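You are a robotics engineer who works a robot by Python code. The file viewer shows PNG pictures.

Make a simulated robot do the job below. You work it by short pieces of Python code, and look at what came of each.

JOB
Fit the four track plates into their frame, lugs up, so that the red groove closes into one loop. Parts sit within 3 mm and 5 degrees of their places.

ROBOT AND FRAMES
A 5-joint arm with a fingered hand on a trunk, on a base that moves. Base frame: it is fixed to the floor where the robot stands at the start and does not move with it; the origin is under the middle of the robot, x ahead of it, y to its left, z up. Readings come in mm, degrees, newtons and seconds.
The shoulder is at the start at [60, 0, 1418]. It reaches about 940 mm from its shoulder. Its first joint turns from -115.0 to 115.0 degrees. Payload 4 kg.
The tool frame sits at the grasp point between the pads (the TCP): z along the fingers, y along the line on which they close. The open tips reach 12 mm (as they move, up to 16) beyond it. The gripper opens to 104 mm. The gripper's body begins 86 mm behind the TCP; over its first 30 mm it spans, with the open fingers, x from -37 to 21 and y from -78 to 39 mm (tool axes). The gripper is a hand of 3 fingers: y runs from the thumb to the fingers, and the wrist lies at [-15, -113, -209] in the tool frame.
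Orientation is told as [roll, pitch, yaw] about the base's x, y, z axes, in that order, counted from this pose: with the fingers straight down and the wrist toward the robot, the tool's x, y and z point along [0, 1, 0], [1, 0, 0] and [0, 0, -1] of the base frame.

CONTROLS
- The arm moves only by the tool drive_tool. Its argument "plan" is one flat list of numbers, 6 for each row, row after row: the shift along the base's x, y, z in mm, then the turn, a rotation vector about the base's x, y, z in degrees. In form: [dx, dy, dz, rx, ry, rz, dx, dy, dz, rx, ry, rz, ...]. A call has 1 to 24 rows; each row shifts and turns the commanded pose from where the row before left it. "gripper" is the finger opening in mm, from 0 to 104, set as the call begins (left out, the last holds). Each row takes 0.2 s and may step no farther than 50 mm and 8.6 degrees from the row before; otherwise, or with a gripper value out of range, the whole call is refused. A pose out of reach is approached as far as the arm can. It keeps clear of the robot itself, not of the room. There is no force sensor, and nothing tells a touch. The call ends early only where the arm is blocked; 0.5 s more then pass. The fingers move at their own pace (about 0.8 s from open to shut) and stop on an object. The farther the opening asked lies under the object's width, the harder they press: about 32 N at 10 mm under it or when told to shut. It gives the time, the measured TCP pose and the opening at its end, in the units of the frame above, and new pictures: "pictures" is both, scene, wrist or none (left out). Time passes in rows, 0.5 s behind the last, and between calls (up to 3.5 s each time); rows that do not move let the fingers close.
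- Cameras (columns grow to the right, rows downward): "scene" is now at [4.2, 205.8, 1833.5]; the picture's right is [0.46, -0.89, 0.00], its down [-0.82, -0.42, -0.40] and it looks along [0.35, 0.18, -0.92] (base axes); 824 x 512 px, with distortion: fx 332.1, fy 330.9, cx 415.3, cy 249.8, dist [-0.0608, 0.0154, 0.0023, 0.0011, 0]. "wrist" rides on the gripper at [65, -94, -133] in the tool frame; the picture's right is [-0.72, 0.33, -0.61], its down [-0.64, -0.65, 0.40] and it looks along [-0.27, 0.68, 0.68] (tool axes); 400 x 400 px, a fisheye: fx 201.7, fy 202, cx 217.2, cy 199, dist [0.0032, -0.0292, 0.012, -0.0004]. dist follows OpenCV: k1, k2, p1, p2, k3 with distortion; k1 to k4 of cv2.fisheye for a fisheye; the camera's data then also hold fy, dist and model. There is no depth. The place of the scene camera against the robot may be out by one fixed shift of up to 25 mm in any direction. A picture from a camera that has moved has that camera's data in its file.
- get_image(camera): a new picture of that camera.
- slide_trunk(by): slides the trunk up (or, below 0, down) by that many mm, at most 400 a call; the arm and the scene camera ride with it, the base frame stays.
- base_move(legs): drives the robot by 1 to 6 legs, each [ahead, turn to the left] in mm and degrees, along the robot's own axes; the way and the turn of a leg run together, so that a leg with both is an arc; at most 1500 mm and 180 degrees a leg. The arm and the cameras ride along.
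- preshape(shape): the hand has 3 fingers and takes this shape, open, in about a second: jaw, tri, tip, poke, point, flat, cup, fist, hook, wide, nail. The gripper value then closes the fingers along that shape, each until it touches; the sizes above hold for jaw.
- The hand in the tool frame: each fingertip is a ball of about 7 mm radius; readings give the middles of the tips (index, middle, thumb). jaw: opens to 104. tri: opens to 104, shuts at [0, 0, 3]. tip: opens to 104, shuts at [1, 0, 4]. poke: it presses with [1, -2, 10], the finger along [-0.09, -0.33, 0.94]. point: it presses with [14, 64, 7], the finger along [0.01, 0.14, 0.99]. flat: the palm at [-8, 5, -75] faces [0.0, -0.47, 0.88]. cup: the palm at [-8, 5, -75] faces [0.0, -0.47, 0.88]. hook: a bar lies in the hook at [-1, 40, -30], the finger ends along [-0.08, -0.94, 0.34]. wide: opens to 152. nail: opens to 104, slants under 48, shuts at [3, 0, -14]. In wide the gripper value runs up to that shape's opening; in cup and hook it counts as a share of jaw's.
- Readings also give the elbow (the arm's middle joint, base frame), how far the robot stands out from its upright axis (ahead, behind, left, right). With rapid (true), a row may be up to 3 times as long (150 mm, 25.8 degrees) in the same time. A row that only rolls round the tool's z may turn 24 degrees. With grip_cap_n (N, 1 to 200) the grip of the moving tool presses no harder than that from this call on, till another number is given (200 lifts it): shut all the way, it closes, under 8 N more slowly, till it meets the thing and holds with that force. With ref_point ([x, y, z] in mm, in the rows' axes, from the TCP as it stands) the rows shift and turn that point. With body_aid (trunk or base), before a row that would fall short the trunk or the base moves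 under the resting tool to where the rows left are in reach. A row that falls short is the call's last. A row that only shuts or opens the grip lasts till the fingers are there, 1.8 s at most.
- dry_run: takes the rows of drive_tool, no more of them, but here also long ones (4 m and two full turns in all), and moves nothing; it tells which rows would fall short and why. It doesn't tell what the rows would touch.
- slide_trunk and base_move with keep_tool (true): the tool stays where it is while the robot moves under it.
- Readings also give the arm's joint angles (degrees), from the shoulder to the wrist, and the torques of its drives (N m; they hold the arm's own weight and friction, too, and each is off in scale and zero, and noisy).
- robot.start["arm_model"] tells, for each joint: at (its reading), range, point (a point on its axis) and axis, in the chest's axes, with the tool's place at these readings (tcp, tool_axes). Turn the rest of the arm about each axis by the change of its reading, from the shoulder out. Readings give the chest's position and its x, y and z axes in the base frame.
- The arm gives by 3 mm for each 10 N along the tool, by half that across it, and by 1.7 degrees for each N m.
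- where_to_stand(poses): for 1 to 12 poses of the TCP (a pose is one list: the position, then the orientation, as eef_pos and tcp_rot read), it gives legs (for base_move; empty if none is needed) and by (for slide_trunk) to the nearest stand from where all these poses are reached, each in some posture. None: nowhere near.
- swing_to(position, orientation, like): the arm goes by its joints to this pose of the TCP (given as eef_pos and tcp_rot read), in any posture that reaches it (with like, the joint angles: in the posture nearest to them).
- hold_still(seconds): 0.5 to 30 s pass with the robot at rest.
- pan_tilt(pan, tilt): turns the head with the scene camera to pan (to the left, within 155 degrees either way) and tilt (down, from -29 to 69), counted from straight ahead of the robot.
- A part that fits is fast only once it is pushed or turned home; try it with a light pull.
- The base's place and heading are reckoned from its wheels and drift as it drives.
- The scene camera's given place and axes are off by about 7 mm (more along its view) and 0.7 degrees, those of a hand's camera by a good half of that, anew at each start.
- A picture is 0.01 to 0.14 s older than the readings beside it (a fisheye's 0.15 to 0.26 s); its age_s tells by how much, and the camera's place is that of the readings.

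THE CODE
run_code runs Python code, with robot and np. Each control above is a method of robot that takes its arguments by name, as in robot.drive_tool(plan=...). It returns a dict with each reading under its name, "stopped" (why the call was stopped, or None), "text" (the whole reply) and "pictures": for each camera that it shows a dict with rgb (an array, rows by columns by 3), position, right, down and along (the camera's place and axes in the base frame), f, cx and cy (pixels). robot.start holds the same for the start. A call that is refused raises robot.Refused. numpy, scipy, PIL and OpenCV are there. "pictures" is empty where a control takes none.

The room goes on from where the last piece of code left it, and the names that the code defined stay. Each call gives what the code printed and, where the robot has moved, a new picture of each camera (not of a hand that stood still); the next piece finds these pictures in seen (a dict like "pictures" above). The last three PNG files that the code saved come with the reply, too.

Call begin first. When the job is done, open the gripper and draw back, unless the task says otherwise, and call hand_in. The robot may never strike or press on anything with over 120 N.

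Request:
begin()

```text
The code runs in /workdir/runs/start0.
t: 0.0
eef_pos: [344.5, 26.1, 954.6]
tcp_rot: [3.0, -28.2, -0.7]
grip_width: 103.7
shape: jaw
fingertips: [[5.6, 57.8, 2.9], [-11.2, 59.6, 4.6], [0.0, -59.2, 2.4]]
joint angles: [-2.0, 96.5, 0.0, 133.4, 0.0, -115.2, 2.9]
joint torques: [-0.62, -13.86, 0.04, 4.34, -0.04, -1.02, 0.17]
elbow: [392.3, 12.4, 1343.1]
trunk travel left (down, up): [-931.0, 59.0]
robot x, y, heading: [-1.1, -1.2, 0.0]
stands out: [465.0, 286.0, 326.0, 326.0]
chest position: [-0.6, -0.1, 1417.1]
chest axes: [[1.0, 0.0, 0.0], [0.0, 1.0, -0.0001], [0.0, 0.0001, 1.0]]
head pan, tilt: [27.1, 66.5]
at 0 s; pictures: scene, wrist
```

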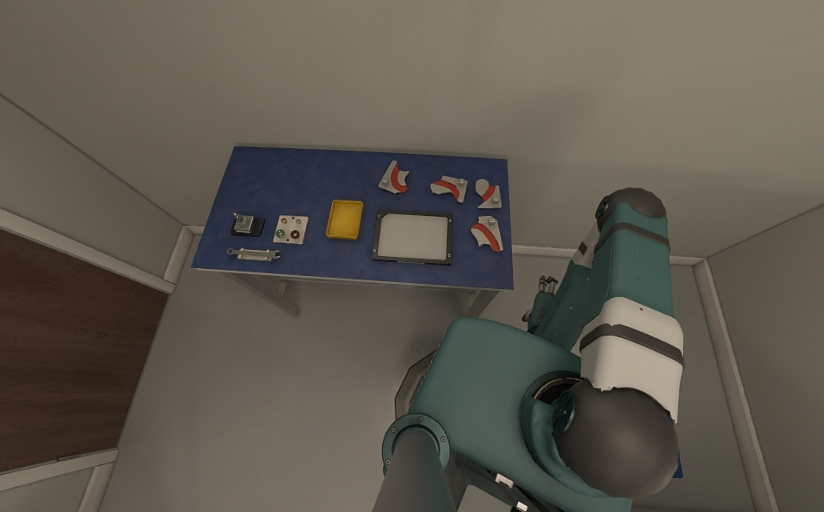

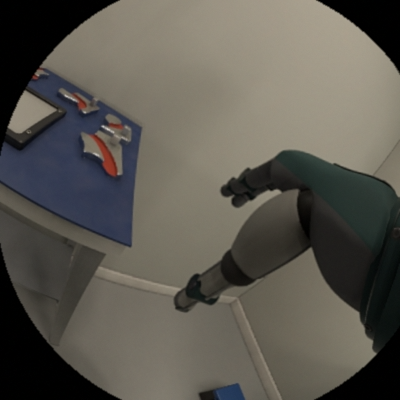

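```python
from PIL import Image
import cv2, json
s=robot.start
for k,v in s.items():
    if k not in('pictures','text'): print(k,v)
for c,p in s['pictures'].items():
    print(c,{k:(v if k!='rgb' else v.shape) for k,v in p.items()})
im=Image.fromarray(s['pictures']['scene']['rgb'])
im.crop((340,130,540,300)).resize((1200,1020),Image.LANCZOS).save('a.png')
```

```text
stopped None
t 0.0
eef_pos [344.5, 26.1, 954.6]
tcp_rot [3.0, -28.2, -0.7]
grip_width 103.7
shape jaw
fingertips [[5.6, 57.8, 2.9], [-11.2, 59.6, 4.6], [0.0, -59.2, 2.4]]
joint angles [-2.0, 96.5, 0.0, 133.4, 0.0, -115.2, 2.9]
joint torques [-0.62, -13.86, 0.04, 4.34, -0.04, -1.02, 0.17]
elbow [392.3, 12.4, 1343.1]
trunk travel left (down, up) [-931.0, 59.0]
robot x, y, heading [-1.1, -1.2, 0.0]
stands out [465.0, 286.0, 326.0, 326.0]
chest position [-0.6, -0.1, 1417.1]
chest axes [[1.0, 0.0, 0.0], [0.0, 1.0, -0.0001], [0.0, 0.0001, 1.0]]
head pan, tilt [27.1, 66.5]
arm_model {'at': [-1.96, 96.53, 0.0, 133.39, 0.0, -115.17, 2.91], 'range': [[-112.0, 112.0], [-18.0, 155.0], [0.0, 0.0], [2.0, 147.0], [0.0, 0.0], [-115.0, 115.0], [-172.0, 172.0]], 'point': [[60.0, -0.1, -99.9], [60.0, -0.1, 0.1], [161.1, 3.3, -11.5], [392.7, 11.3, -75.7], [330.0, 9.1, -177.3], [145.5, 2.8, -332.6], [209.1, 5.0, -361.9]], 'axis': [[0.0, 0.0001, -1.0], [-0.0341, 0.9994, 0.0001], [0.0, 0.0, 0.0], [-0.0341, 0.9994, 0.0001], [0.0, 0.0, 0.0], [-0.0341, 0.9994, 0.0001], [0.9076, 0.031, -0.4187]], 'slides': [False, False, False, False, False, False, False], 'tcp': [344.2, 26.5, -462.4], 'tool_axes': [[-0.0129, 0.9988, 0.0462], [0.8814, -0.0105, 0.4723], [0.4723, 0.0468, -0.8802]]}
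scene {'position': array([   4.2,  205.8, 1833.5]), 'right': array([ 4.559e-01, -8.900e-01,  1.000e-04]), 'down': array([-0.8162, -0.4181, -0.3988]), 'along': array([ 0.355 ,  0.1818, -0.917 ]), 'f': 332.1, 'cx': 415.3, 'cy': 249.8, 'fy': 330.9, 'dist': array([-0.0608,  0.0154,  0.0023,  0.0011,  0.    ]), 'model': 'radial', 'age_s': 0.084, 'rgb': (512, 824, 3)}
wrist {'position': array([ 199. ,   85.5, 1031.1]), 'right': array([ 0.0066, -0.7507,  0.6606]), 'down': array([-0.3778, -0.6136, -0.6935]), 'along': array([ 0.9259, -0.2451, -0.2877]), 'f': 201.7, 'cx': 217.2, 'cy': 199.0, 'fy': 202.0, 'dist': array([ 0.0032, -0.0292,  0.012 , -0.0004]), 'model': 'fisheye', 'age_s': 0.215, 'rgb': (400, 400, 3)}
at 0 s; pictures: a.png
```

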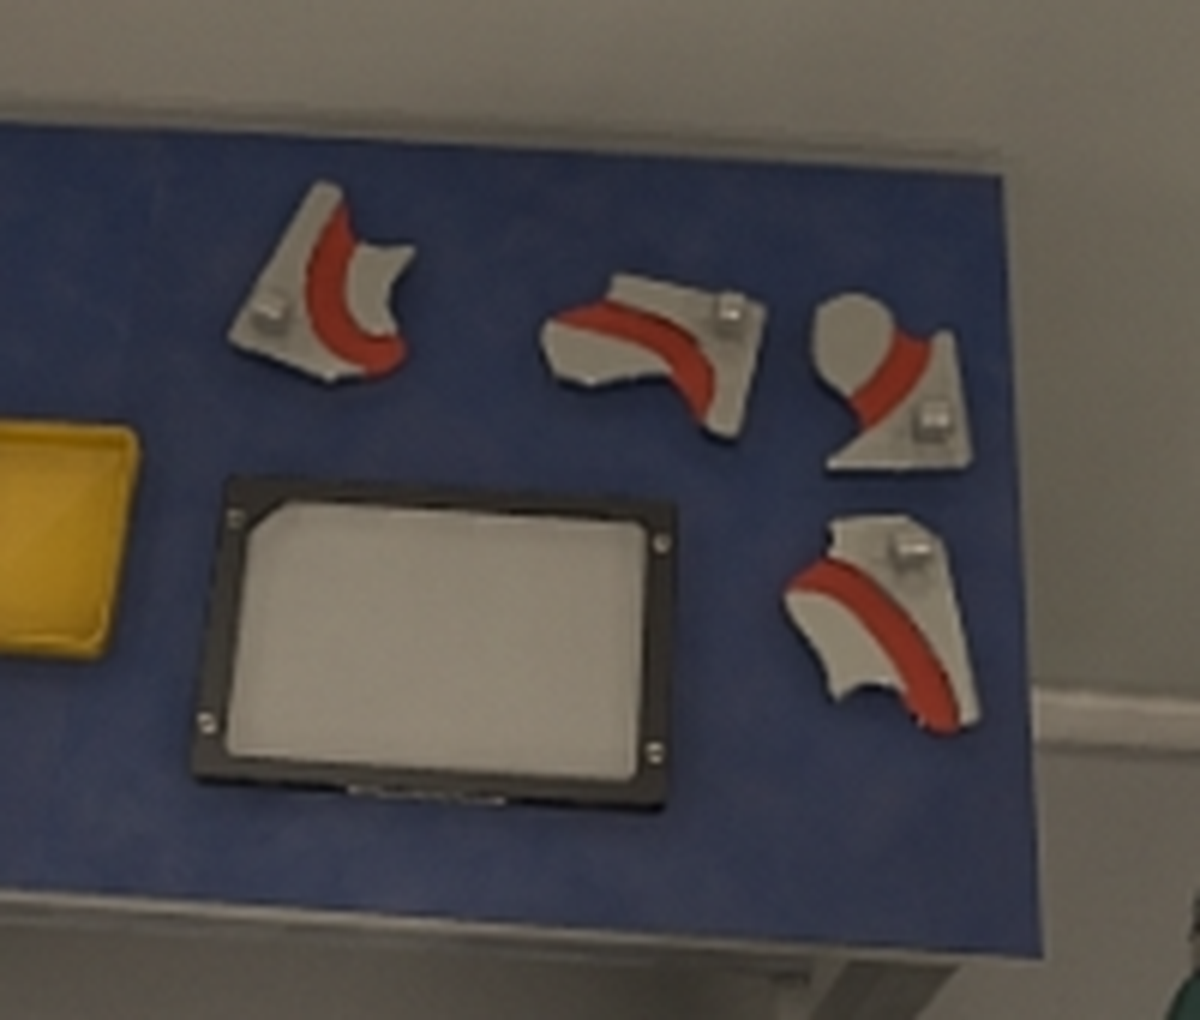

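```python
lib = r'''
import numpy as np, cv2
from PIL import Image, ImageDraw
from scipy.spatial.transform import Rotation as Rot
def camR(p): 
    R=np.array([p['right'],p['down'],p['along']],float).T
    u,_,vt=np.linalg.svd(R); return u@vt
def K(p): return np.array([[p['f'],0,p['cx']],[0,p['fy'],p['cy']],[0,0,1.]])
def rays(p,uv):
    uv=np.array(uv,float).reshape(-1,1,2)
    if p['model']=='fisheye':
        x=(uv[:,0,0]-p['cx'])/p['f']; y=(uv[:,0,1]-p['cy'])/p['fy']
        td=np.hypot(x,y); t=td.copy(); k=p['dist']
        for i in range(20):
            t=td/(1+k[0]*t**2+k[1]*t**4+k[2]*t**6+k[3]*t**8)
        s=np.sin(t)/np.maximum(td,1e-9)
        d=np.c_[x*s,y*s,np.cos(t)]
    else:
        n=cv2.undistortPointsIter(uv,K(p),np.array(p['dist']),None,None,(3,50,1e-9))[:,0]
        d=np.c_[n,np.ones(len(n))]; d/=np.linalg.norm(d,axis=1)[:,None]
    return d@camR(p).T
def proj(p,P):
    P=np.array(P,float).reshape(-1,3)
    c=(P-p['position'])@camR(p)
    k=p['dist']
    if p['model']=='fisheye':
        r=np.hypot(c[:,0],c[:,1]); t=np.arctan2(r,c[:,2])
        td=t*(1+k[0]*t**2+k[1]*t**4+k[2]*t**6+k[3]*t**8)
        s=td/np.maximum(r,1e-9)
        return np.c_[c[:,0]*s*p['f']+p['cx'],c[:,1]*s*p['fy']+p['cy']]
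    z=np.maximum(c[:,2],1e-3)
    x=c[:,0]/z; y=c[:,1]/z; r2=x*x+y*y
    g=1+k[0]*r2+k[1]*r2**2+k[4]*r2**3
    xd=x*g+2*k[2]*x*y+k[3]*(r2+2*x*x); yd=y*g+k[2]*(r2+2*y*y)+2*k[3]*x*y
    return np.c_[xd*p['f']+p['cx'],yd*p['fy']+p['cy']]
def onz(p,uv,z):
    d=rays(p,uv); t=(z-p['position'][2])/d[:,2]
    return p['position']+d*t[:,None]
def tri(obs):
    A=np.zeros((3,3));b=np.zeros(3)
    for p,uv in obs:
        d=rays(p,uv)[0]; M=np.eye(3)-np.outer(d,d); A+=M; b+=M@p['position']
    X=np.linalg.solve(A,b)
    return X,[np.round(proj(p,X)[0]-np.array(uv),1) for p,uv in obs]
R0=np.array([[0,1,0],[1,0,0],[0,0,-1.]]).T
def rpy2R(r): return Rot.from_euler('xyz',r,degrees=True).as_matrix()@R0
def R2rpy(R): return Rot.from_matrix(R@R0.T).as_euler('xyz',degrees=True)
def Rz(a): return Rot.from_euler('z',a,degrees=True).as_matrix()
def crop(p,box,s,name):
    im=Image.fromarray(p['rgb']).crop(box); im=im.resize((im.width*s,im.height*s),Image.BICUBIC); im.save(name)
'''
open('lib.py','w').write(lib); exec(lib)
S=s['pictures']['scene'];W=s['pictures']['wrist']
print(tri([(S,(508,159)),(W,(142,127))]))
print(tri([(S,(513.5,289.5)),(W,(131,246))]))
print(rpy2R(s['tcp_rot']).T)
for z in (800,850):
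  print(onz(S,[(235,146),(508,159),(513,289),(193,267),(378,210),(453,214),(451,264),(372,260)],z))
```

```text
(array([862.46180782, 267.923681  , 855.31344664]), [array([-1.6,  0. ]), array([1.5, 0.6])])
(array([409.35714372,  70.45392379, 835.73462911]), [array([-0.7, -0.2]), array([1.3, 0.6])])
[[-0.01252929  0.99885715  0.04612386]
 [ 0.88123768 -0.01076689  0.47255076]
 [ 0.47250732  0.04656681 -0.88009566]]
[[ 481.80899887 1271.51018206  800.        ]
 [ 914.08412758  266.09988103  800.        ]
 [ 425.09417875   65.51287753  800.        ]
 [   2.56392757 1057.04427973  800.        ]
 [ 482.46637682  601.20793997  800.        ]
 [ 590.07142641  354.73541278  800.        ]
 [ 412.45361292  281.18099484  800.        ]
 [ 304.81142769  522.842549    800.        ]]
[[ 458.70261286 1219.9518762   850.        ]
 [ 870.06457617  263.18261538  850.        ]
 [ 404.73161568   72.29986942  850.        ]
 [   2.6430796  1015.86168274  850.        ]
 [ 459.32818733  582.07838312  850.        ]
 [ 561.72738062  347.53002271  850.        ]
 [ 392.70259149  277.53411556  850.        ]
 [ 290.26805915  507.50425441  850.        ]]
at 0 s; pictures: none, as the robot has not moved
```

```python
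views=[]
for pan,tilt in [(-60,50),(100,55),(155,55)]:
    r=robot.pan_tilt(pan=pan,tilt=tilt); p=r['pictures']['scene']; views.append(p)
    print(p['position'])
    Image.fromarray(p['rgb']).save(f'v{len(views)}.png')
r=robot.pan_tilt(pan=23,tilt=60); print(r['text'])
```

```text
[ -10.8   87.7 1858.3]
[ -75.7  262.8 1850. ]
[-142.4  211.9 1850. ]
t: 9.0
eef_pos: [344.5, 26.1, 954.6]
tcp_rot: [3.0, -28.2, -0.7]
grip_width: 103.7
shape: jaw
fingertips: [[5.6, 57.8, 2.9], [-11.2, 59.6, 4.6], [0.0, -59.2, 2.4]]
joint angles: [-2.0, 96.5, 0.0, 133.4, 0.0, -115.2, 2.9]
joint torques: [-0.46, -13.55, -0.06, 4.29, 0.0, -1.07, 0.17]
elbow: [392.3, 12.4, 1343.1]
trunk travel left (down, up): [-931.0, 59.0]
robot x, y, heading: [-1.1, -1.2, 0.0]
stands out: [465.0, 286.0, 326.0, 326.0]
chest position: [-0.6, -0.1, 1417.1]
chest axes: [[1.0, 0.0, 0.0], [0.0, 1.0, -0.0001], [0.0, 0.0001, 1.0]]
head pan, tilt: [23.1, 59.9]
at 9 s; pictures: scene, wrist, v1.png, v2.png, v3.png
```

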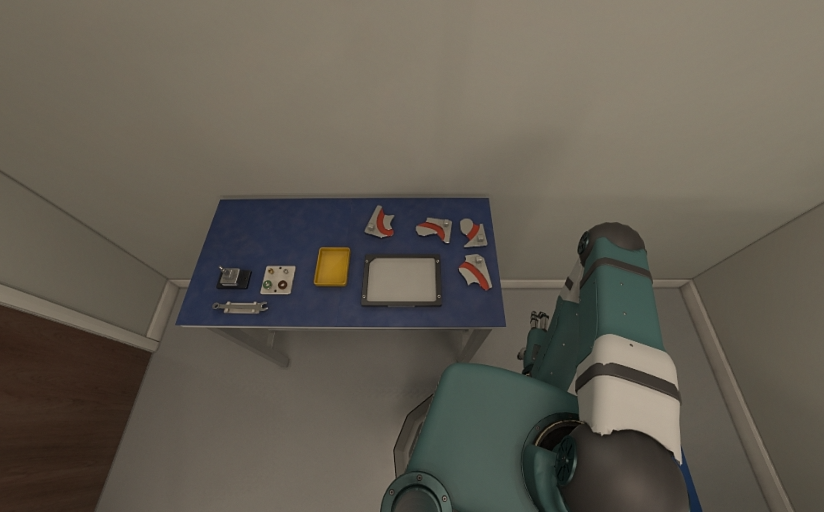

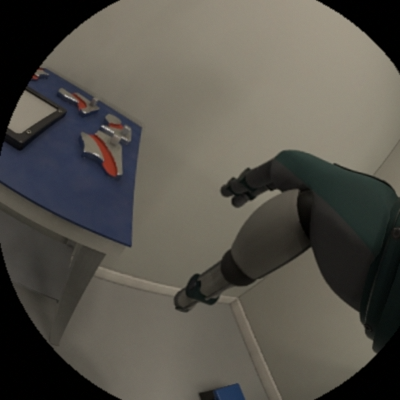

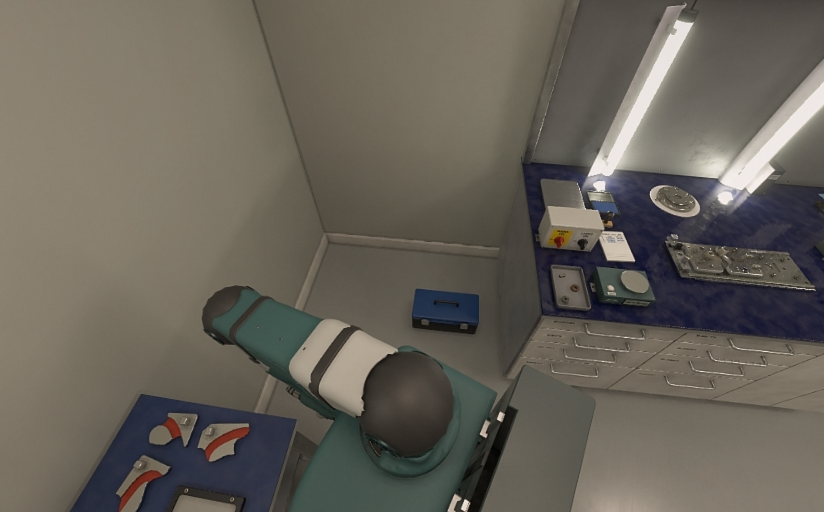

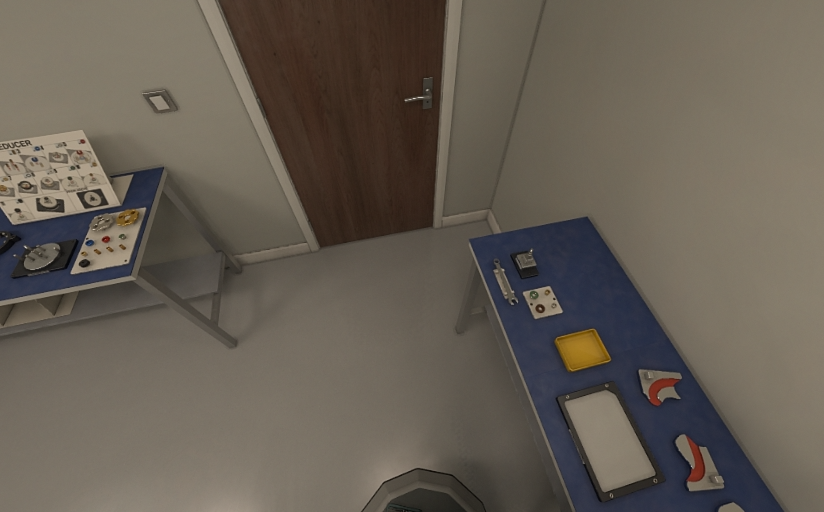

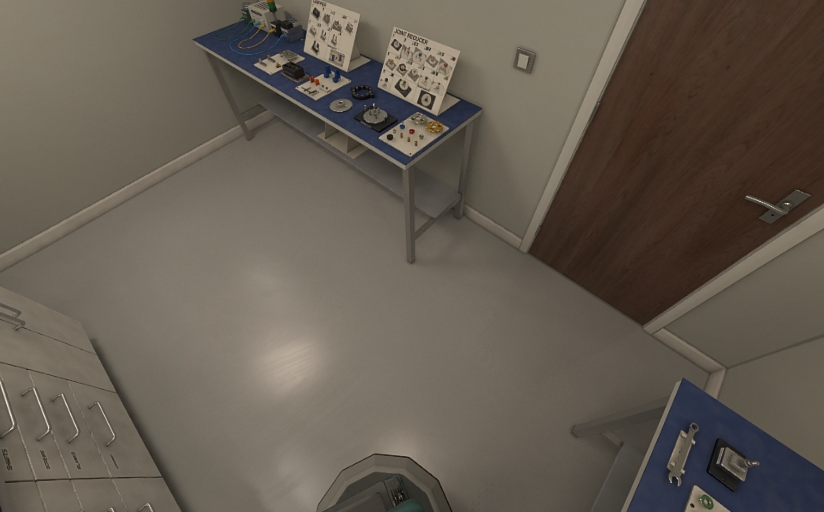

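```python
lib2=r'''
TA=23.0
def T2B(q):
    q=np.array(q,float); return q@Rz(TA).T
def B2T(q):
    q=np.array(q,float); return q@Rz(TA)
def ortho(p,z,ur=(400,900),vr=(-120,420),s=2,interp=cv2.INTER_CUBIC):
    us=np.arange(ur[1],ur[0],-1/s); vs=np.arange(vr[1],vr[0],-1/s)
    V,U=np.meshgrid(vs,us)
    P=T2B(np.c_[U.ravel(),V.ravel(),np.full(U.size,z)])
    uv=proj(p,P).astype(np.float32).reshape(U.shape+(2,))
    return cv2.remap(p['rgb'],uv[...,0],uv[...,1],interp)
def grid(img,ur,vr,s,step=50,col=(0,255,0)):
    img=img.copy()
    for u in range(int(np.ceil(ur[0]/step))*step,int(ur[1])+1,step):
        y=int(round((ur[1]-u)*s)); cv2.line(img,(0,y),(12,y),col,1); cv2.putText(img,str(u),(14,y+4),0,0.4,col,1)
        for v in range(int(np.ceil(vr[0]/step))*step,int(vr[1])+1,step):
            x=int(round((vr[1]-v)*s)); cv2.drawMarker(img,(x,y),col,cv2.MARKER_CROSS,5,1)
    for v in range(int(np.ceil(vr[0]/step))*step,int(vr[1])+1,step):
        x=int(round((vr[1]-v)*s)); cv2.putText(img,str(v),(x-10,12),0,0.4,col,1)
    return img
def save(img,name): Image.fromarray(np.ascontiguousarray(img)).save(name)
'''
open('lib.py','a').write(lib2); exec(lib2)
np.set_printoptions(precision=2,suppress=True,linewidth=150)
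p=views[0]
print('room corner, toolbox, cabinet'); print(B2T(onz(p,[(328,243),(412,327),(476,333),(503,378),(824,412)],0)))
print(B2T(onz(p,[(541,315),(523,164)],900)))
p=views[1]
print(B2T(onz(p,[(233,346),(487,220),(459,333)],0)))
S2=seen['scene']
print(B2T(onz(S2,[(220,199),(489,198),(506,326),(176,325)],840)))
print(B2T(onz(S2,[(283,366),(462,362),(682,288)],0)))
save(grid(ortho(S2,848),(400,900),(-120,420),2),'a.png')
save(grid(ortho(views[0],848),(400,900),(-120,420),2),'b.png')
```

```text
room corner, toolbox, cabinet
[[  870.27 -1452.85     0.  ]
 [  158.93  -848.27     0.  ]
 [ -230.88  -855.12     0.  ]
 [ -382.94  -598.5      0.  ]
 [-2111.68  -604.03     0.  ]]
[[ -318.19  -488.46   900.  ]
 [ -333.24 -1325.55   900.  ]]
[[-850.44 1112.95    0.  ]
 [ 895.19 1676.34    0.  ]
 [ 439.26  901.71    0.  ]]
[[907.02 952.31 840.  ]
 [908.01 -99.7  840.  ]
 [403.23 -97.13 840.  ]
 [399.22 943.46 840.  ]]
[[  434.29   898.17     0.  ]
 [  462.04   -67.89     0.  ]
 [  893.9  -1468.84     0.  ]]
at 9 s; pictures: a.png, b.png
```

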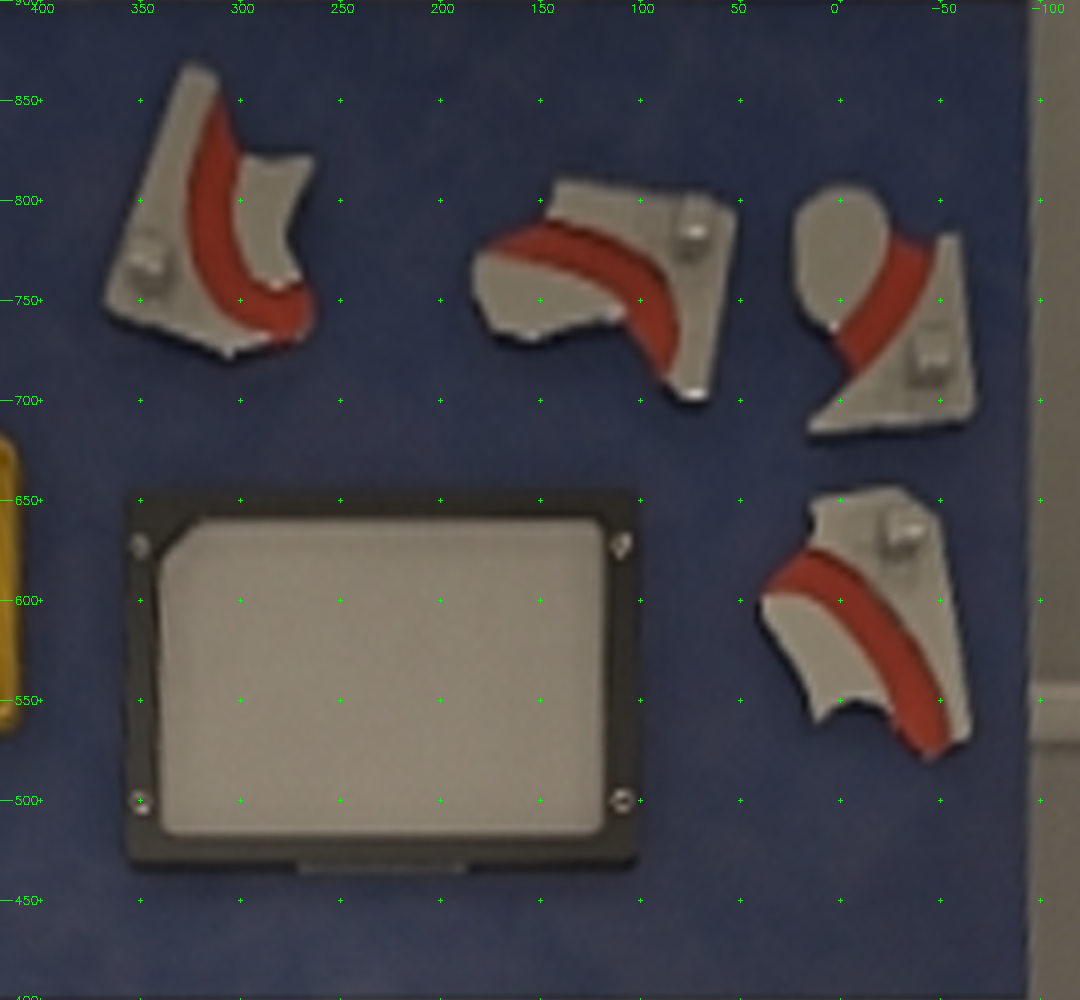

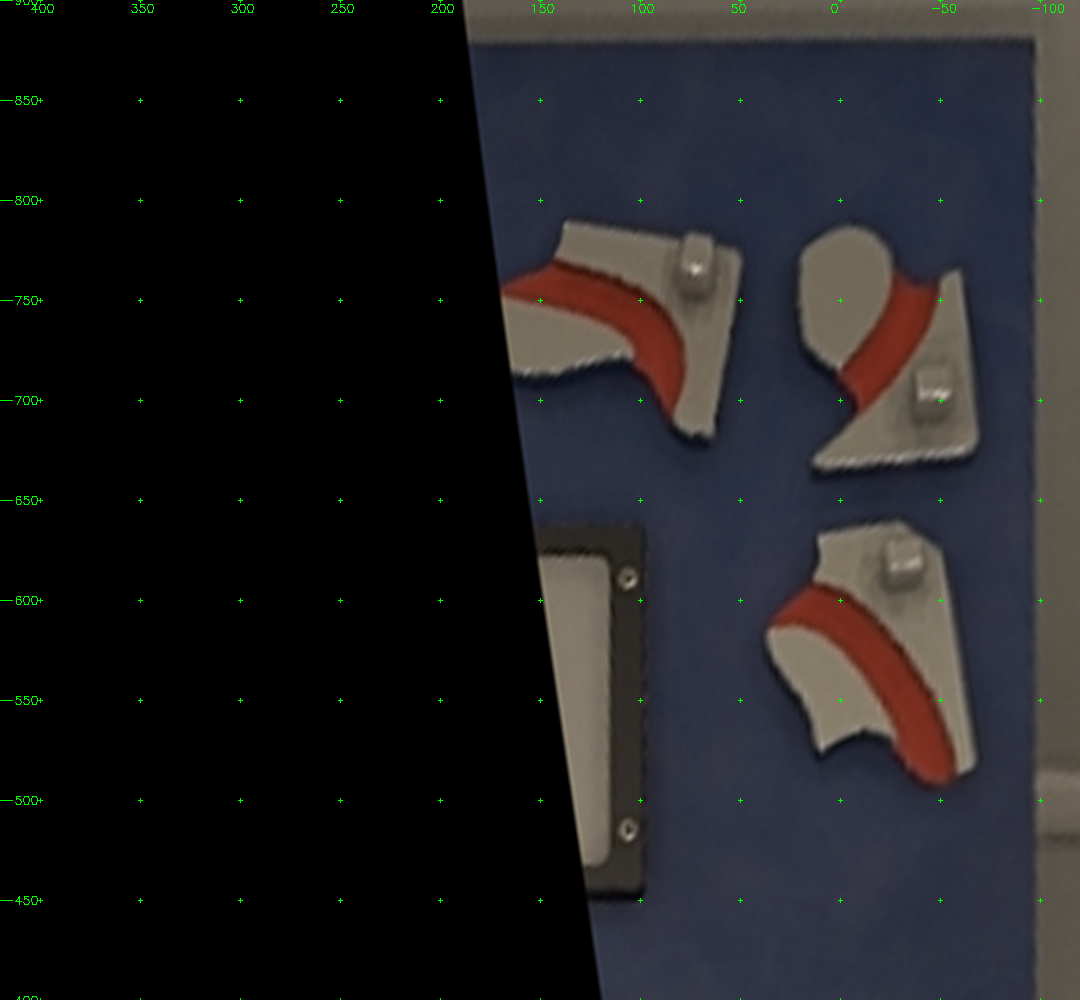

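```python
import time
lib3=r'''
from scipy.optimize import least_squares
AM=robot.start['arm_model']
JI=[0,1,3,5,6]
def fk(q):
    R=np.array(AM['tool_axes']).T.copy(); P=np.array(AM['tcp'],float)
    for i in JI[::-1]:
        ax=np.array(AM['axis'][i]); ax/=np.linalg.norm(ax); pt=np.array(AM['point'][i])
        Ri=Rot.from_rotvec(ax*np.radians(q[i]-AM['at'][i])).as_matrix()
        P=pt+Ri@(P-pt); R=Ri@R
    return P,R
_Rt=np.array(AM['tool_axes']).T
A_T=_Rt.T@np.array(AM['axis'][6]); A_T/=np.linalg.norm(A_T)
W_T=_Rt.T@(np.array(AM['point'][5])-np.array(AM['tcp']))
ST={}
def upd(r):
    for k,v in r.items():
        if k not in('pictures','text'): ST[k]=v
    return r
def chest(): return np.array(ST['chest position']),np.array(ST['chest axes']).T
def shoulder():
    c,C=chest(); return c+C@np.array([60,0,0.])
def Gof(lean=0,tilt=0):
    G0=Rot.from_euler('x',lean,degrees=True).as_matrix()@Rot.from_euler('y',tilt,degrees=True).as_matrix()@R0
    a=G0@A_T; az0=np.degrees(np.arctan2(a[1],a[0]))
    return Rz(-az0)@G0
def Rfor(P,G,sh=None):
    if sh is None: sh=shoulder()
    w=G@W_T; d=np.array(P[:2])-sh[:2]
    az=np.degrees(np.arctan2(d[1],d[0])+np.arcsin(w[1]/np.linalg.norm(d)))
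    return Rz(az)@G
def ik(P,R,q0=None):
    c,C=chest(); Pc=C.T@(np.array(P)-c); Rc=C.T@R
    q=np.array(q0 if q0 is not None else ST['joint angles'],float)
    def f(x):
        qq=q.copy(); qq[JI]=x; p,r=fk(qq)
        return np.r_[p-Pc,200*Rot.from_matrix(r@Rc.T).as_rotvec()]
    o=least_squares(f,q[JI]); q[JI]=o.x
    return q,np.linalg.norm(o.fun)
def cur(): return np.array(ST['eef_pos'],float),rpy2R(ST['tcp_rot'])
def rowsof(poses,P0,R0_):
    rows=[]
    for P,R in poses:
        rows+=list(P-P0)+list(np.degrees(Rot.from_matrix(R@R0_.T).as_rotvec())); P0,R0_=P,R
    return [float(x) for x in rows]
def Gcur():
    P,R=cur(); a=R@A_T; w=P+R@W_T-shoulder(); return Rz(-np.degrees(np.arctan2(w[1],w[0])))@R
def path(P0,G0,P1,G1,step=40,astep=6):
    P0=np.array(P0,float);P1=np.array(P1,float)
    rv=Rot.from_matrix(G1@G0.T).as_rotvec()
    dR=np.degrees(np.linalg.norm(Rot.from_matrix(Rfor(P1,G1)@Rfor(P0,G0).T).as_rotvec()))
    n=int(max(1,np.ceil(np.linalg.norm(P1-P0)/step),np.ceil(dR/astep)))
    out=[]
    for i in range(1,n+1):
        t=i/n; P=P0+t*(P1-P0); G=Rot.from_rotvec(rv*t).as_matrix()@G0
        a=G@A_T; G=Rz(-np.degrees(np.arctan2(a[1],a[0])))@G
        out.append((P,Rfor(P,G)))
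    return out
def show():
    P,R=cur(); y=B2T(R[:,1])
    print('t',ST['t'],'T',B2T(P),'yaz %.2f'%np.degrees(np.arctan2(y[1],y[0])),'rpy',ST['tcp_rot'],'grip',ST['grip_width'],'q',[ST['joint angles'][i] for i in JI],'stopped',ST.get('stopped'))
'''
open('lib.py','a').write(lib3); exec(lib3)
upd(r); print(A_T,W_T); print(shoulder())
P,R=cur()
poses=path(P,Gcur(),P+[60,0,230],Gof())
print(len(poses)); 
for P_,R_ in poses: print(P_,R2rpy(R_),ik(P_,R_))
print(robot.dry_run(plan=rowsof(poses,P,R))['text'])
```

```text
[-0.   0.6  0.8] [ -15.11 -113.58 -209.21]
[  59.4   -0.1 1417.1]
6
[354.5   26.1  992.93] [  2.37 -23.51  -0.32] (array([  -1.88,   85.21,    0.  ,  141.71,    0.  , -107.47,    2.51]), np.float64(0.06925061635503156))
[ 364.5    26.1  1031.27] [  1.81 -18.81   0.1 ] (array([ -1.87,  72.35,   0.  , 148.61,   0.  , -96.8 ,   2.08]), np.float64(0.06431864247661867))
[ 374.5   26.1 1069.6] [  1.3  -14.12   0.51] (array([ -1.86,  57.73,   0.  , 153.61,   0.  , -82.48,   1.63]), np.float64(0.05911746837984365))
[ 384.5    26.1  1107.93] [ 0.83 -9.41  0.92] (array([ -1.85,  42.09,   0.  , 156.22,   0.  , -64.73,   1.15]), np.float64(0.05367141917476659))
[ 394.5    26.1  1146.27] [ 0.4  -4.71  1.35] (array([ -1.86,  27.3 ,   0.  , 156.07,   0.  , -45.09,   0.62]), np.float64(0.048012069233308835))
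[ 404.5   26.1 1184.6] [0.   0.   1.84] (array([ -1.86,  15.43,   0.  , 153.32,   0.  , -25.75,   0.01]), np.float64(0.04217827189472924))
would fall short: row 2, 3, 4, 5, 6 (row 2: joint 3 at its end (1 is at the shoulder); short by 13.0 mm and 2.0 degrees; the last pose is in reach with the trunk moved by -600.0 mm; with body_aid the robot looks for a place from which the rows are in reach)
fingertips at the last pose, as now bent (base frame): [[462.0, 34.0, 1182.0], [464.0, 18.0, 1181.0], [345.0, 25.0, 1183.0]]
at 9 s; pictures: scene, wrist
```

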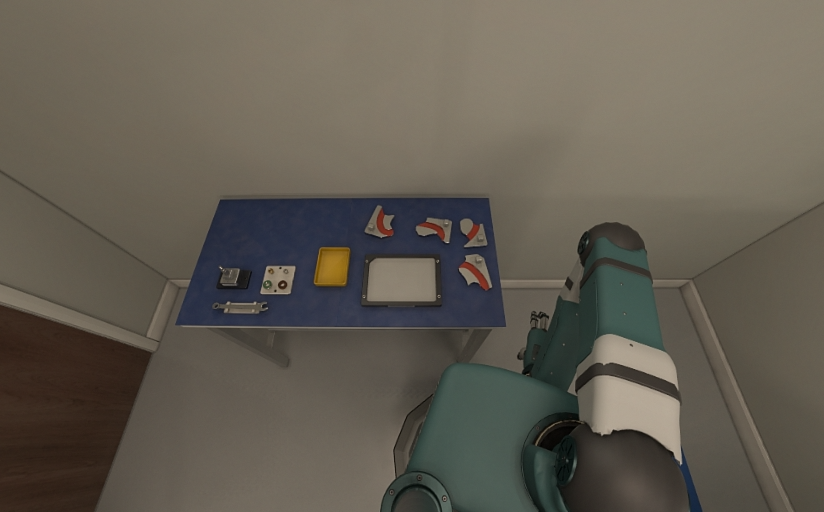

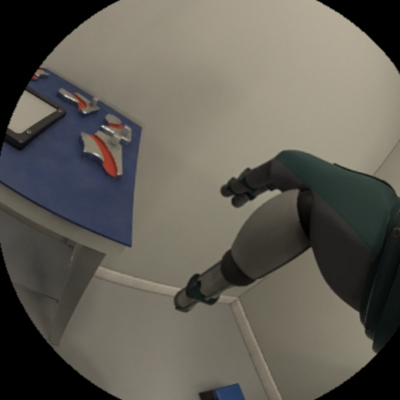

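```python
lib4=r'''
def drive(poses,gripper=None,pictures='both',cap=None,check=True,P0=None,R0_=None):
    P,R=cur()
    if P0 is not None: P,R=P0,R0_
    if check:
        q=None
        for P_,R_ in poses:
            q,e=ik(P_,R_,q)
            for i in JI:
                lo,hi=AM['range'][i]
                assert lo<q[i]<hi and e<4,('infeasible',P_,q,e)
    rows=rowsof(poses,P,R)
    r=None
    for i in range(0,len(rows),144):
        kw=dict(plan=rows[i:i+144],pictures=pictures if i+144>=len(rows) else 'none')
        if gripper is not None: kw['gripper']=gripper
        if cap is not None: kw['grip_cap_n']=cap
        r=upd(robot.drive_tool(**kw))
        if r['stopped']: print('STOPPED',r['stopped']); break
    return r
def goto(P1,G1,step=40,astep=6,**kw):
    P,R=cur()
    r=drive(path(P,Gcur(),P1,G1,step,astep),**kw)
    show(); print('   err',B2T(cur()[0]-np.array(P1)),np.degrees(Rot.from_matrix(cur()[1]@Rfor(P1,G1).T).as_rotvec()))
    return r
'''
open('lib.py','a').write(lib4); exec(lib4)
r=goto([520,30,1020],Gof(0,-10),pictures='none')
r=goto([560,40,1200],Gof(),pictures='none')
r=upd(robot.slide_trunk(by=-200)); print(r['text'])
```

```text
t 10.5 T [ 487.75 -173.58 1024.1 ] yaz -21.10 rpy [-0.1, -10.1, 1.9] grip 104.0 q [-1.9, 57.9, 127.6, -52.6, 0.0] stopped None
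   err [-2.63  1.99  4.1 ] [-0.1  -0.1   0.01]
t 12.0 T [ 536.72 -184.91 1198.2 ] yaz -20.40 rpy [0.0, 0.1, 2.6] grip 104.0 q [-2.7, 27.9, 123.6, -8.4, 0.1] stopped None
   err [ 5.6  -2.92 -1.8 ] [-0.    0.1  -0.26]
t: 15.0
eef_pos: [565.1, 38.7, 998.0]
tcp_rot: [0.0, 0.0, 2.6]
grip_width: 104.0
shape: jaw
fingertips: [[5.6, 57.8, 2.9], [-11.2, 59.6, 4.6], [0.0, -59.2, 2.4]]
joint angles: [-2.7, 27.9, 0.0, 123.7, 0.0, -8.6, 0.0]
joint torques: [-0.64, -15.65, -0.27, -4.55, 0.03, -0.86, 0.13]
elbow: [252.0, 7.1, 1500.5]
trunk travel left (down, up): [-731.0, 259.0]
robot x, y, heading: [-1.1, -1.2, 0.0]
stands out: [643.0, 286.0, 326.0, 326.0]
chest position: [-0.7, 1.7, 1219.3]
chest axes: [[1.0, 0.0, -0.0002], [0.0, 1.0, -0.0001], [0.0002, 0.0001, 1.0]]
head pan, tilt: [23.1, 59.9]
at 15 s; pictures: scene, wrist
```

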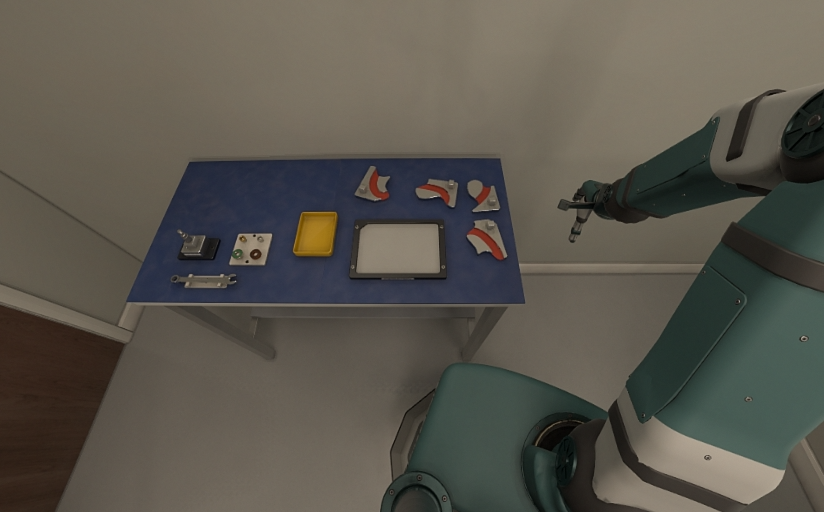

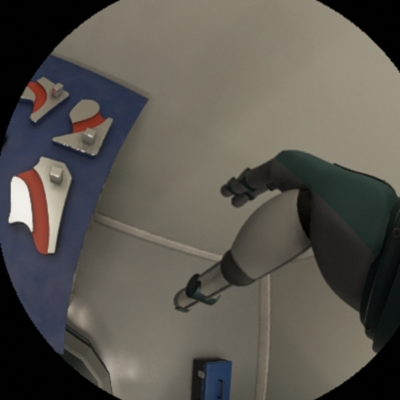

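```python
def pr(r): upd(r); print(r['t'],r['eef_pos'],r['tcp_rot'],r['joint angles'],r['chest position'],r['robot x, y, heading'], (chest()[0]+chest()[1]@fk(r['joint angles'])[0]))
pr(robot.hold_still(seconds=1))
pr(robot.drive_tool(plan=[0]*6))
pr(robot.drive_tool(plan=[0,0,30,0,0,0]))
pr(robot.drive_tool(plan=[0]*6))
pr(robot.hold_still(seconds=1))
pr(robot.drive_tool(plan=[0,0,-30,0,0,0]))
pr(robot.hold_still(seconds=1))
pr(robot.drive_tool(plan=[0,0,10,0,0,0]*3+[0]*12))
pr(robot.drive_tool(plan=[0,0,-10,0,0,0]*3+[0]*12))
for sh in ('tri','nail','tip'):
    r=robot.preshape(shape=sh); print(sh,r['fingertips'],r['grip_width'])
    for g in (50,30,16):
        r=robot.drive_tool(plan=[0]*6,gripper=g); print(g,r['fingertips'],r['grip_width'],r['eef_pos'])
upd(r)
```

```text
16.0 [565.0, 38.7, 997.7] [0.0, 0.0, 2.6] [-2.7, 27.9, 0.0, 123.7, 0.0, -8.6, 0.0] [-0.9, 1.7, 1219.3] [-1.1, -1.2, 0.0] [564.79  40.49 998.35]
16.3 [565.0, 38.7, 997.7] [0.0, 0.0, 2.6] [-2.7, 27.9, 0.0, 123.7, 0.0, -8.6, 0.0] [-0.9, 1.7, 1219.3] [-1.1, -1.2, 0.0] [564.79  40.49 998.35]
17.0 [567.2, 41.7, 1026.6] [0.2, 0.1, 2.8] [-3.0, 23.8, 0.0, 123.5, 0.0, -4.3, 0.3] [-0.6, 1.7, 1219.3] [-1.1, -1.2, 0.0] [ 565.68   43.37 1027.16]
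17.2 [566.7, 41.7, 1026.8] [0.2, 0.1, 2.8] [-3.0, 23.8, 0.0, 123.5, 0.0, -4.3, 0.3] [-1.2, 1.7, 1219.3] [-1.1, -1.2, 0.0] [ 565.2    43.37 1027.5 ]
18.2 [567.0, 41.7, 1026.4] [0.2, 0.1, 2.8] [-3.0, 23.9, 0.0, 123.5, 0.0, -4.3, 0.3] [-0.8, 1.7, 1219.3] [-1.1, -1.2, 0.0] [ 565.19   43.35 1026.39]
18.9 [565.6, 42.0, 995.9] [0.1, 0.1, 2.7] [-2.9, 28.4, 0.0, 123.5, 0.0, -8.8, 0.3] [-1.2, 1.7, 1219.3] [-1.1, -1.2, 0.0] [565.02  42.47 995.63]
19.9 [565.3, 41.0, 996.2] [0.1, 0.1, 2.7] [-2.9, 28.2, 0.0, 123.7, 0.0, -8.8, 0.2] [-0.9, 1.7, 1219.3] [-1.1, -1.2, 0.0] [564.25  42.36 996.12]
20.9 [567.2, 41.4, 1027.9] [0.1, 0.1, 2.7] [-2.8, 23.7, 0.0, 123.5, 0.0, -4.2, 0.2] [-0.7, 1.7, 1219.3] [-1.1, -1.2, 0.0] [ 565.7    41.54 1027.89]
22.0 [566.4, 38.5, 997.7] [0.0, 0.0, 2.7] [-2.7, 28.1, 0.0, 123.6, 0.0, -8.6, 0.1] [-1.1, 1.7, 1219.3] [-1.1, -1.2, 0.0] [564.75  40.56 997.25]
tri [[8.7, 58.0, 3.3], [-9.3, 58.7, 4.4], [0.0, -59.2, 2.4]] 102.1
50 [[8.9, 30.8, 4.4], [-8.9, 30.8, 2.9], [-0.4, -32.3, 2.9]] 48.8 [566.6, 38.5, 997.7]
30 [[9.1, 18.9, 4.2], [-9.0, 18.6, 3.5], [0.4, -18.7, 2.1]] 28.0 [566.6, 38.5, 997.6]
16 [[8.2, 8.6, 2.7], [-8.8, 10.9, 2.6], [0.3, -7.2, 0.5]] 15.4 [566.6, 38.5, 997.6]
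nail [[0.5, 58.3, 2.2], [-9.3, -3.5, -44.5], [1.1, -58.2, 1.8]] 93.0
50 [[0.4, 29.5, -11.1], [-8.9, -3.9, -49.4], [0.4, -29.4, -11.5]] 51.6 [566.6, 38.5, 997.6]
30 [[2.4, 22.2, -13.8], [-9.2, -3.9, -47.1], [1.4, -22.8, -14.9]] 30.1 [566.6, 38.5, 997.6]
16 [[3.1, 14.0, -13.9], [-9.2, -3.9, -48.3], [1.5, -15.7, -14.9]] 14.8 [566.6, 38.5, 997.6]
tip [[-0.5, 58.4, 1.5], [-8.3, -3.5, -46.7], [0.8, -58.1, 1.7]] 98.0
50 [[0.2, 31.9, 4.5], [-8.3, -3.5, -46.7], [-0.4, -32.9, 3.0]] 49.2 [566.6, 38.5, 997.6]
30 [[0.9, 16.7, 2.4], [-8.9, -4.1, -49.0], [0.0, -18.6, 2.8]] 26.6 [566.6, 38.5, 997.6]
16 [[-0.1, 14.1, 4.4], [-9.0, -4.5, -47.0], [0.6, -13.7, 3.5]] 13.8 [566.6, 38.5, 997.6]
at 37 s; pictures: scene, wrist
```

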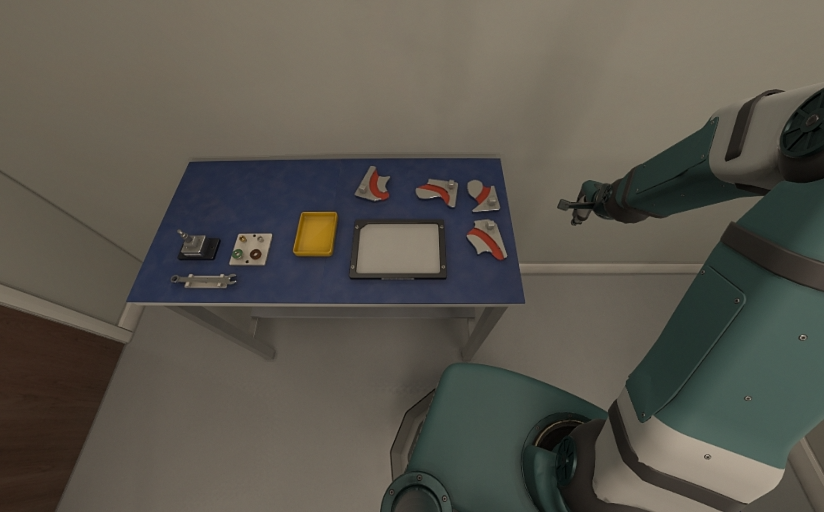

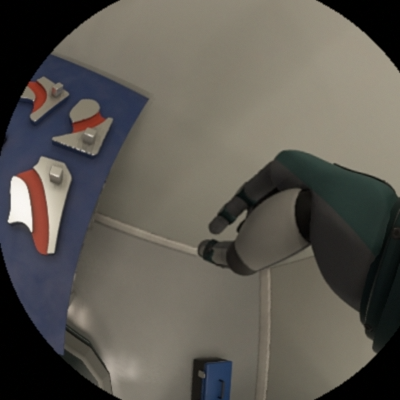

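```python
lib5=r'''
CMD={}
def setcmd(P=None,R=None):
    a,b=cur(); CMD['P']=np.array(a if P is None else P,float); CMD['R']=b if R is None else R
def Gcmd():
    P,R=CMD['P'],CMD['R']; w=P+R@W_T-shoulder(); return Rz(-np.degrees(np.arctan2(w[1],w[0])))@R
def run(poses,**kw):
    r=drive(poses,P0=CMD['P'],R0_=CMD['R'],**kw)
    if r['stopped']: setcmd()
    else: setcmd(*poses[-1])
    return r
def goto(P1,G1,step=40,astep=6,settle=2,quiet=False,**kw):
    poses=path(CMD['P'],Gcmd(),P1,G1,step,astep); poses+=[poses[-1]]*settle
    r=run(poses,**kw)
    if not quiet:
        show(); print('   err',B2T(cur()[0]-np.array(P1)),B2T(np.degrees(Rot.from_matrix(cur()[1]@Rfor(P1,G1).T).as_rotvec())))
    return r
LOG=[]
def snap(cam='wrist',tag=''):
    r=robot.get_image(camera=cam); p=r['pictures'][cam]
    p['st']=dict(ST); p['cmd']=(CMD['P'].copy(),CMD['R'].copy()); p['tag']=tag; p['id']=len(LOG); LOG.append(p); return p
def tile(imgs,n=3):
    h,w=imgs[0].shape[:2]; rows=(len(imgs)+n-1)//n
    o=np.zeros((rows*h,n*w,3),np.uint8)
    for i,im in enumerate(imgs): o[i//n*h:i//n*h+h,i%n*w:i%n*w+w]=im
    return o
def up(img,s): return cv2.resize(img,None,fx=s,fy=s,interpolation=cv2.INTER_CUBIC)
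'''
open('lib.py','a').write(lib5); exec(lib5)
setcmd([566.2,40.2,997.2],rpy2R([0.05,0.05,2.68]))
ps=[]
for i,(u,v,z) in enumerate([(620,-60,950),(720,-70,950),(770,40,950),(600,60,950),(560,160,950),(640,260,950)]):
    goto(T2B([u,v,z]),Gof(),pictures='none',gripper=40)
    ps.append(snap())
save(up(tile([p['rgb'] for p in ps]),1.5),'a.png')
```

```text
t 38.4 T [618.62 -61.07 954.  ] yaz -5.50 rpy [-0.1, 0.2, 17.5] grip 38.9 q [-17.6, 40.2, 111.0, -7.9, 0.1] stopped None
   err [-1.38 -1.07  4.  ] [-0.08  0.21 -0.08]
t 39.5 T [720.08 -69.26 951.  ] yaz -5.50 rpy [0.0, 0.3, 17.5] grip 38.9 q [-17.7, 51.8, 86.3, 5.3, 0.2] stopped None
   err [0.08 0.74 1.  ] [ 0.03  0.3  -0.08]
t 40.7 T [771.53  38.39 952.3 ] yaz 3.80 rpy [-0.2, 0.2, 26.8] grip 38.9 q [-26.8, 59.0, 71.2, 13.1, -0.1] stopped None
   err [ 1.53 -1.61  2.3 ] [-0.21  0.19  0.03]
t 42.4 T [598.62  57.15 949.9 ] yaz 7.10 rpy [-0.1, 0.1, 30.1] grip 38.9 q [-29.9, 39.3, 113.9, -10.1, -0.2] stopped None
   err [-1.38 -2.85 -0.1 ] [-0.11  0.09  0.1 ]
t 43.7 T [560.27 156.96 951.1 ] yaz 18.00 rpy [0.1, -0.2, 41.0] grip 38.9 q [-41.1, 37.7, 117.0, -11.8, 0.1] stopped None
   err [ 0.27 -3.04  1.1 ] [ 0.16 -0.16 -0.22]
t 45.0 T [642.39 259.31 950.9 ] yaz 24.60 rpy [-0.2, 0.1, 47.6] grip 39.0 q [-47.4, 49.7, 90.6, 2.8, -0.3] stopped None
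   err [ 2.39 -0.69  0.9 ] [-0.22  0.01  0.16]
at 45 s; pictures: scene, wrist, a.png
```

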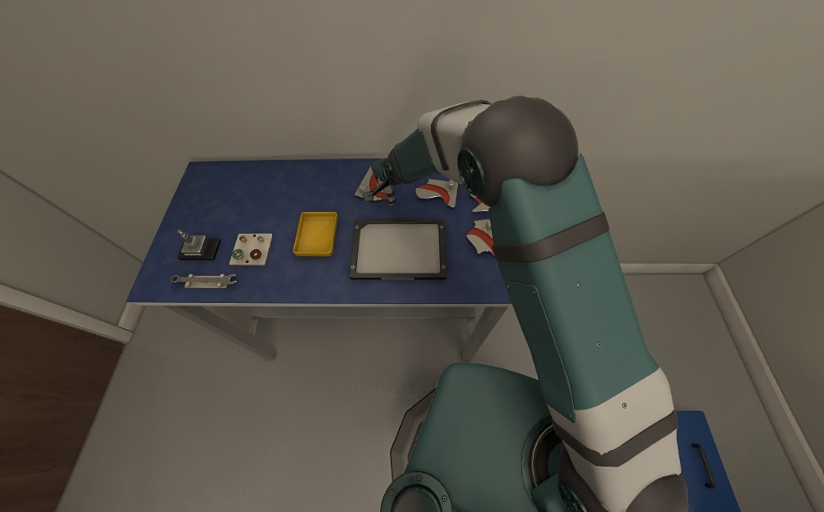

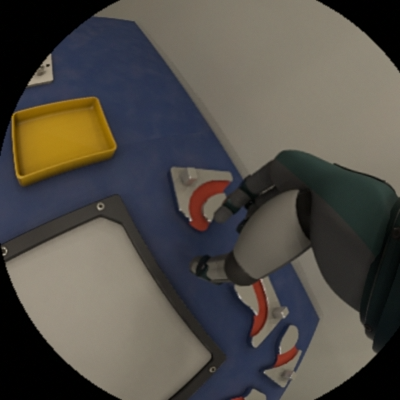

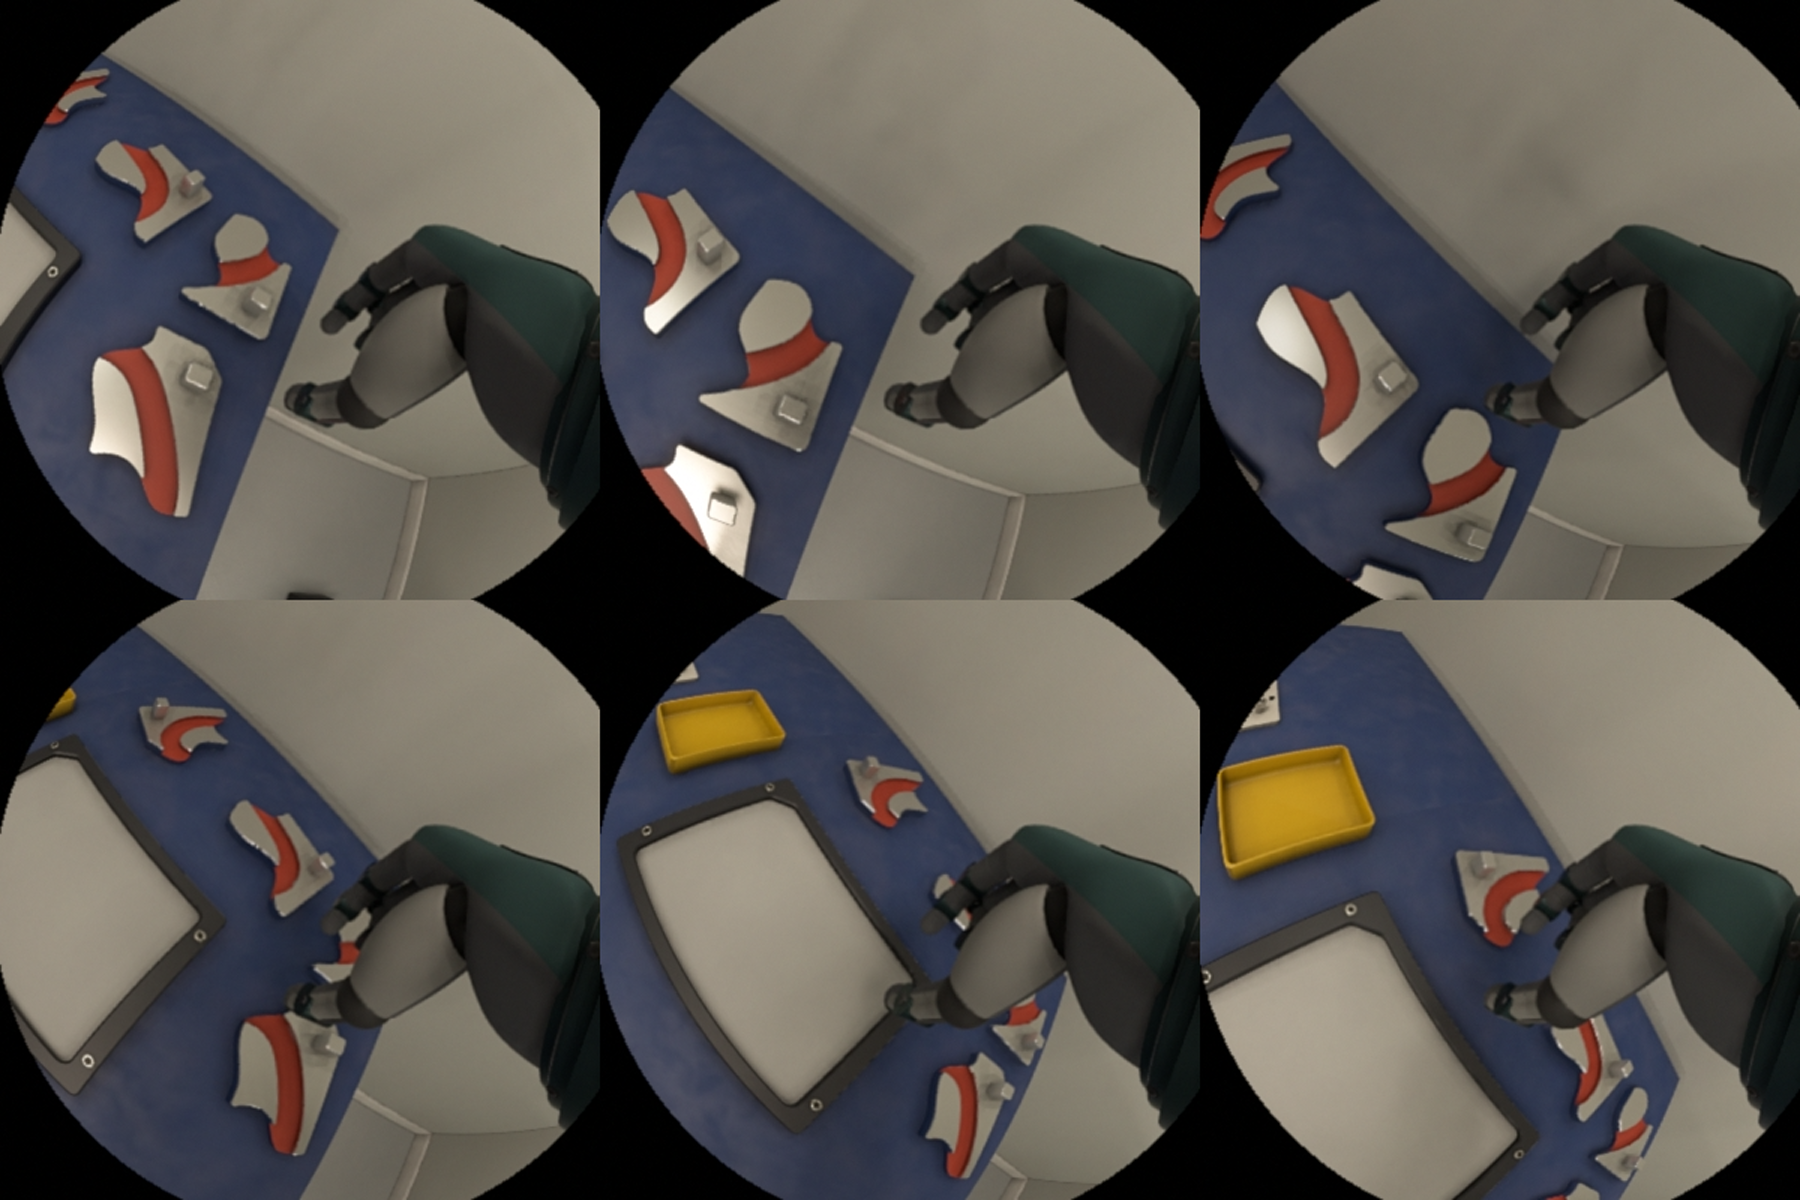

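```python
def zoom(p,box,s,step=10):
    x0,y0,x1,y1=box
    X,Y=np.meshgrid(x0+np.arange((x1-x0)*s)/s,y0+np.arange((y1-y0)*s)/s)
    im=cv2.remap(p['rgb'],X.astype(np.float32),Y.astype(np.float32),cv2.INTER_CUBIC)
    for x in range(x0,x1,step):
        cv2.line(im,((x-x0)*s,0),((x-x0)*s,6),(0,255,0)); cv2.putText(im,str(x),((x-x0)*s-10,18),0,0.35,(0,255,0))
    for y in range(y0,y1,step):
        cv2.line(im,(0,(y-y0)*s),(6,(y-y0)*s),(0,255,0)); cv2.putText(im,str(y),(8,(y-y0)*s+4),0,0.35,(0,255,0))
    return im
save(tile([grid(ortho(p,848,s=1.2),(400,900),(-120,420),1.2) for p in ps]),'a.png')
save(zoom(ps[0],(50,80,230,360),5),'b.png')
```

```text
at 45 s; pictures: a.png, b.png
```

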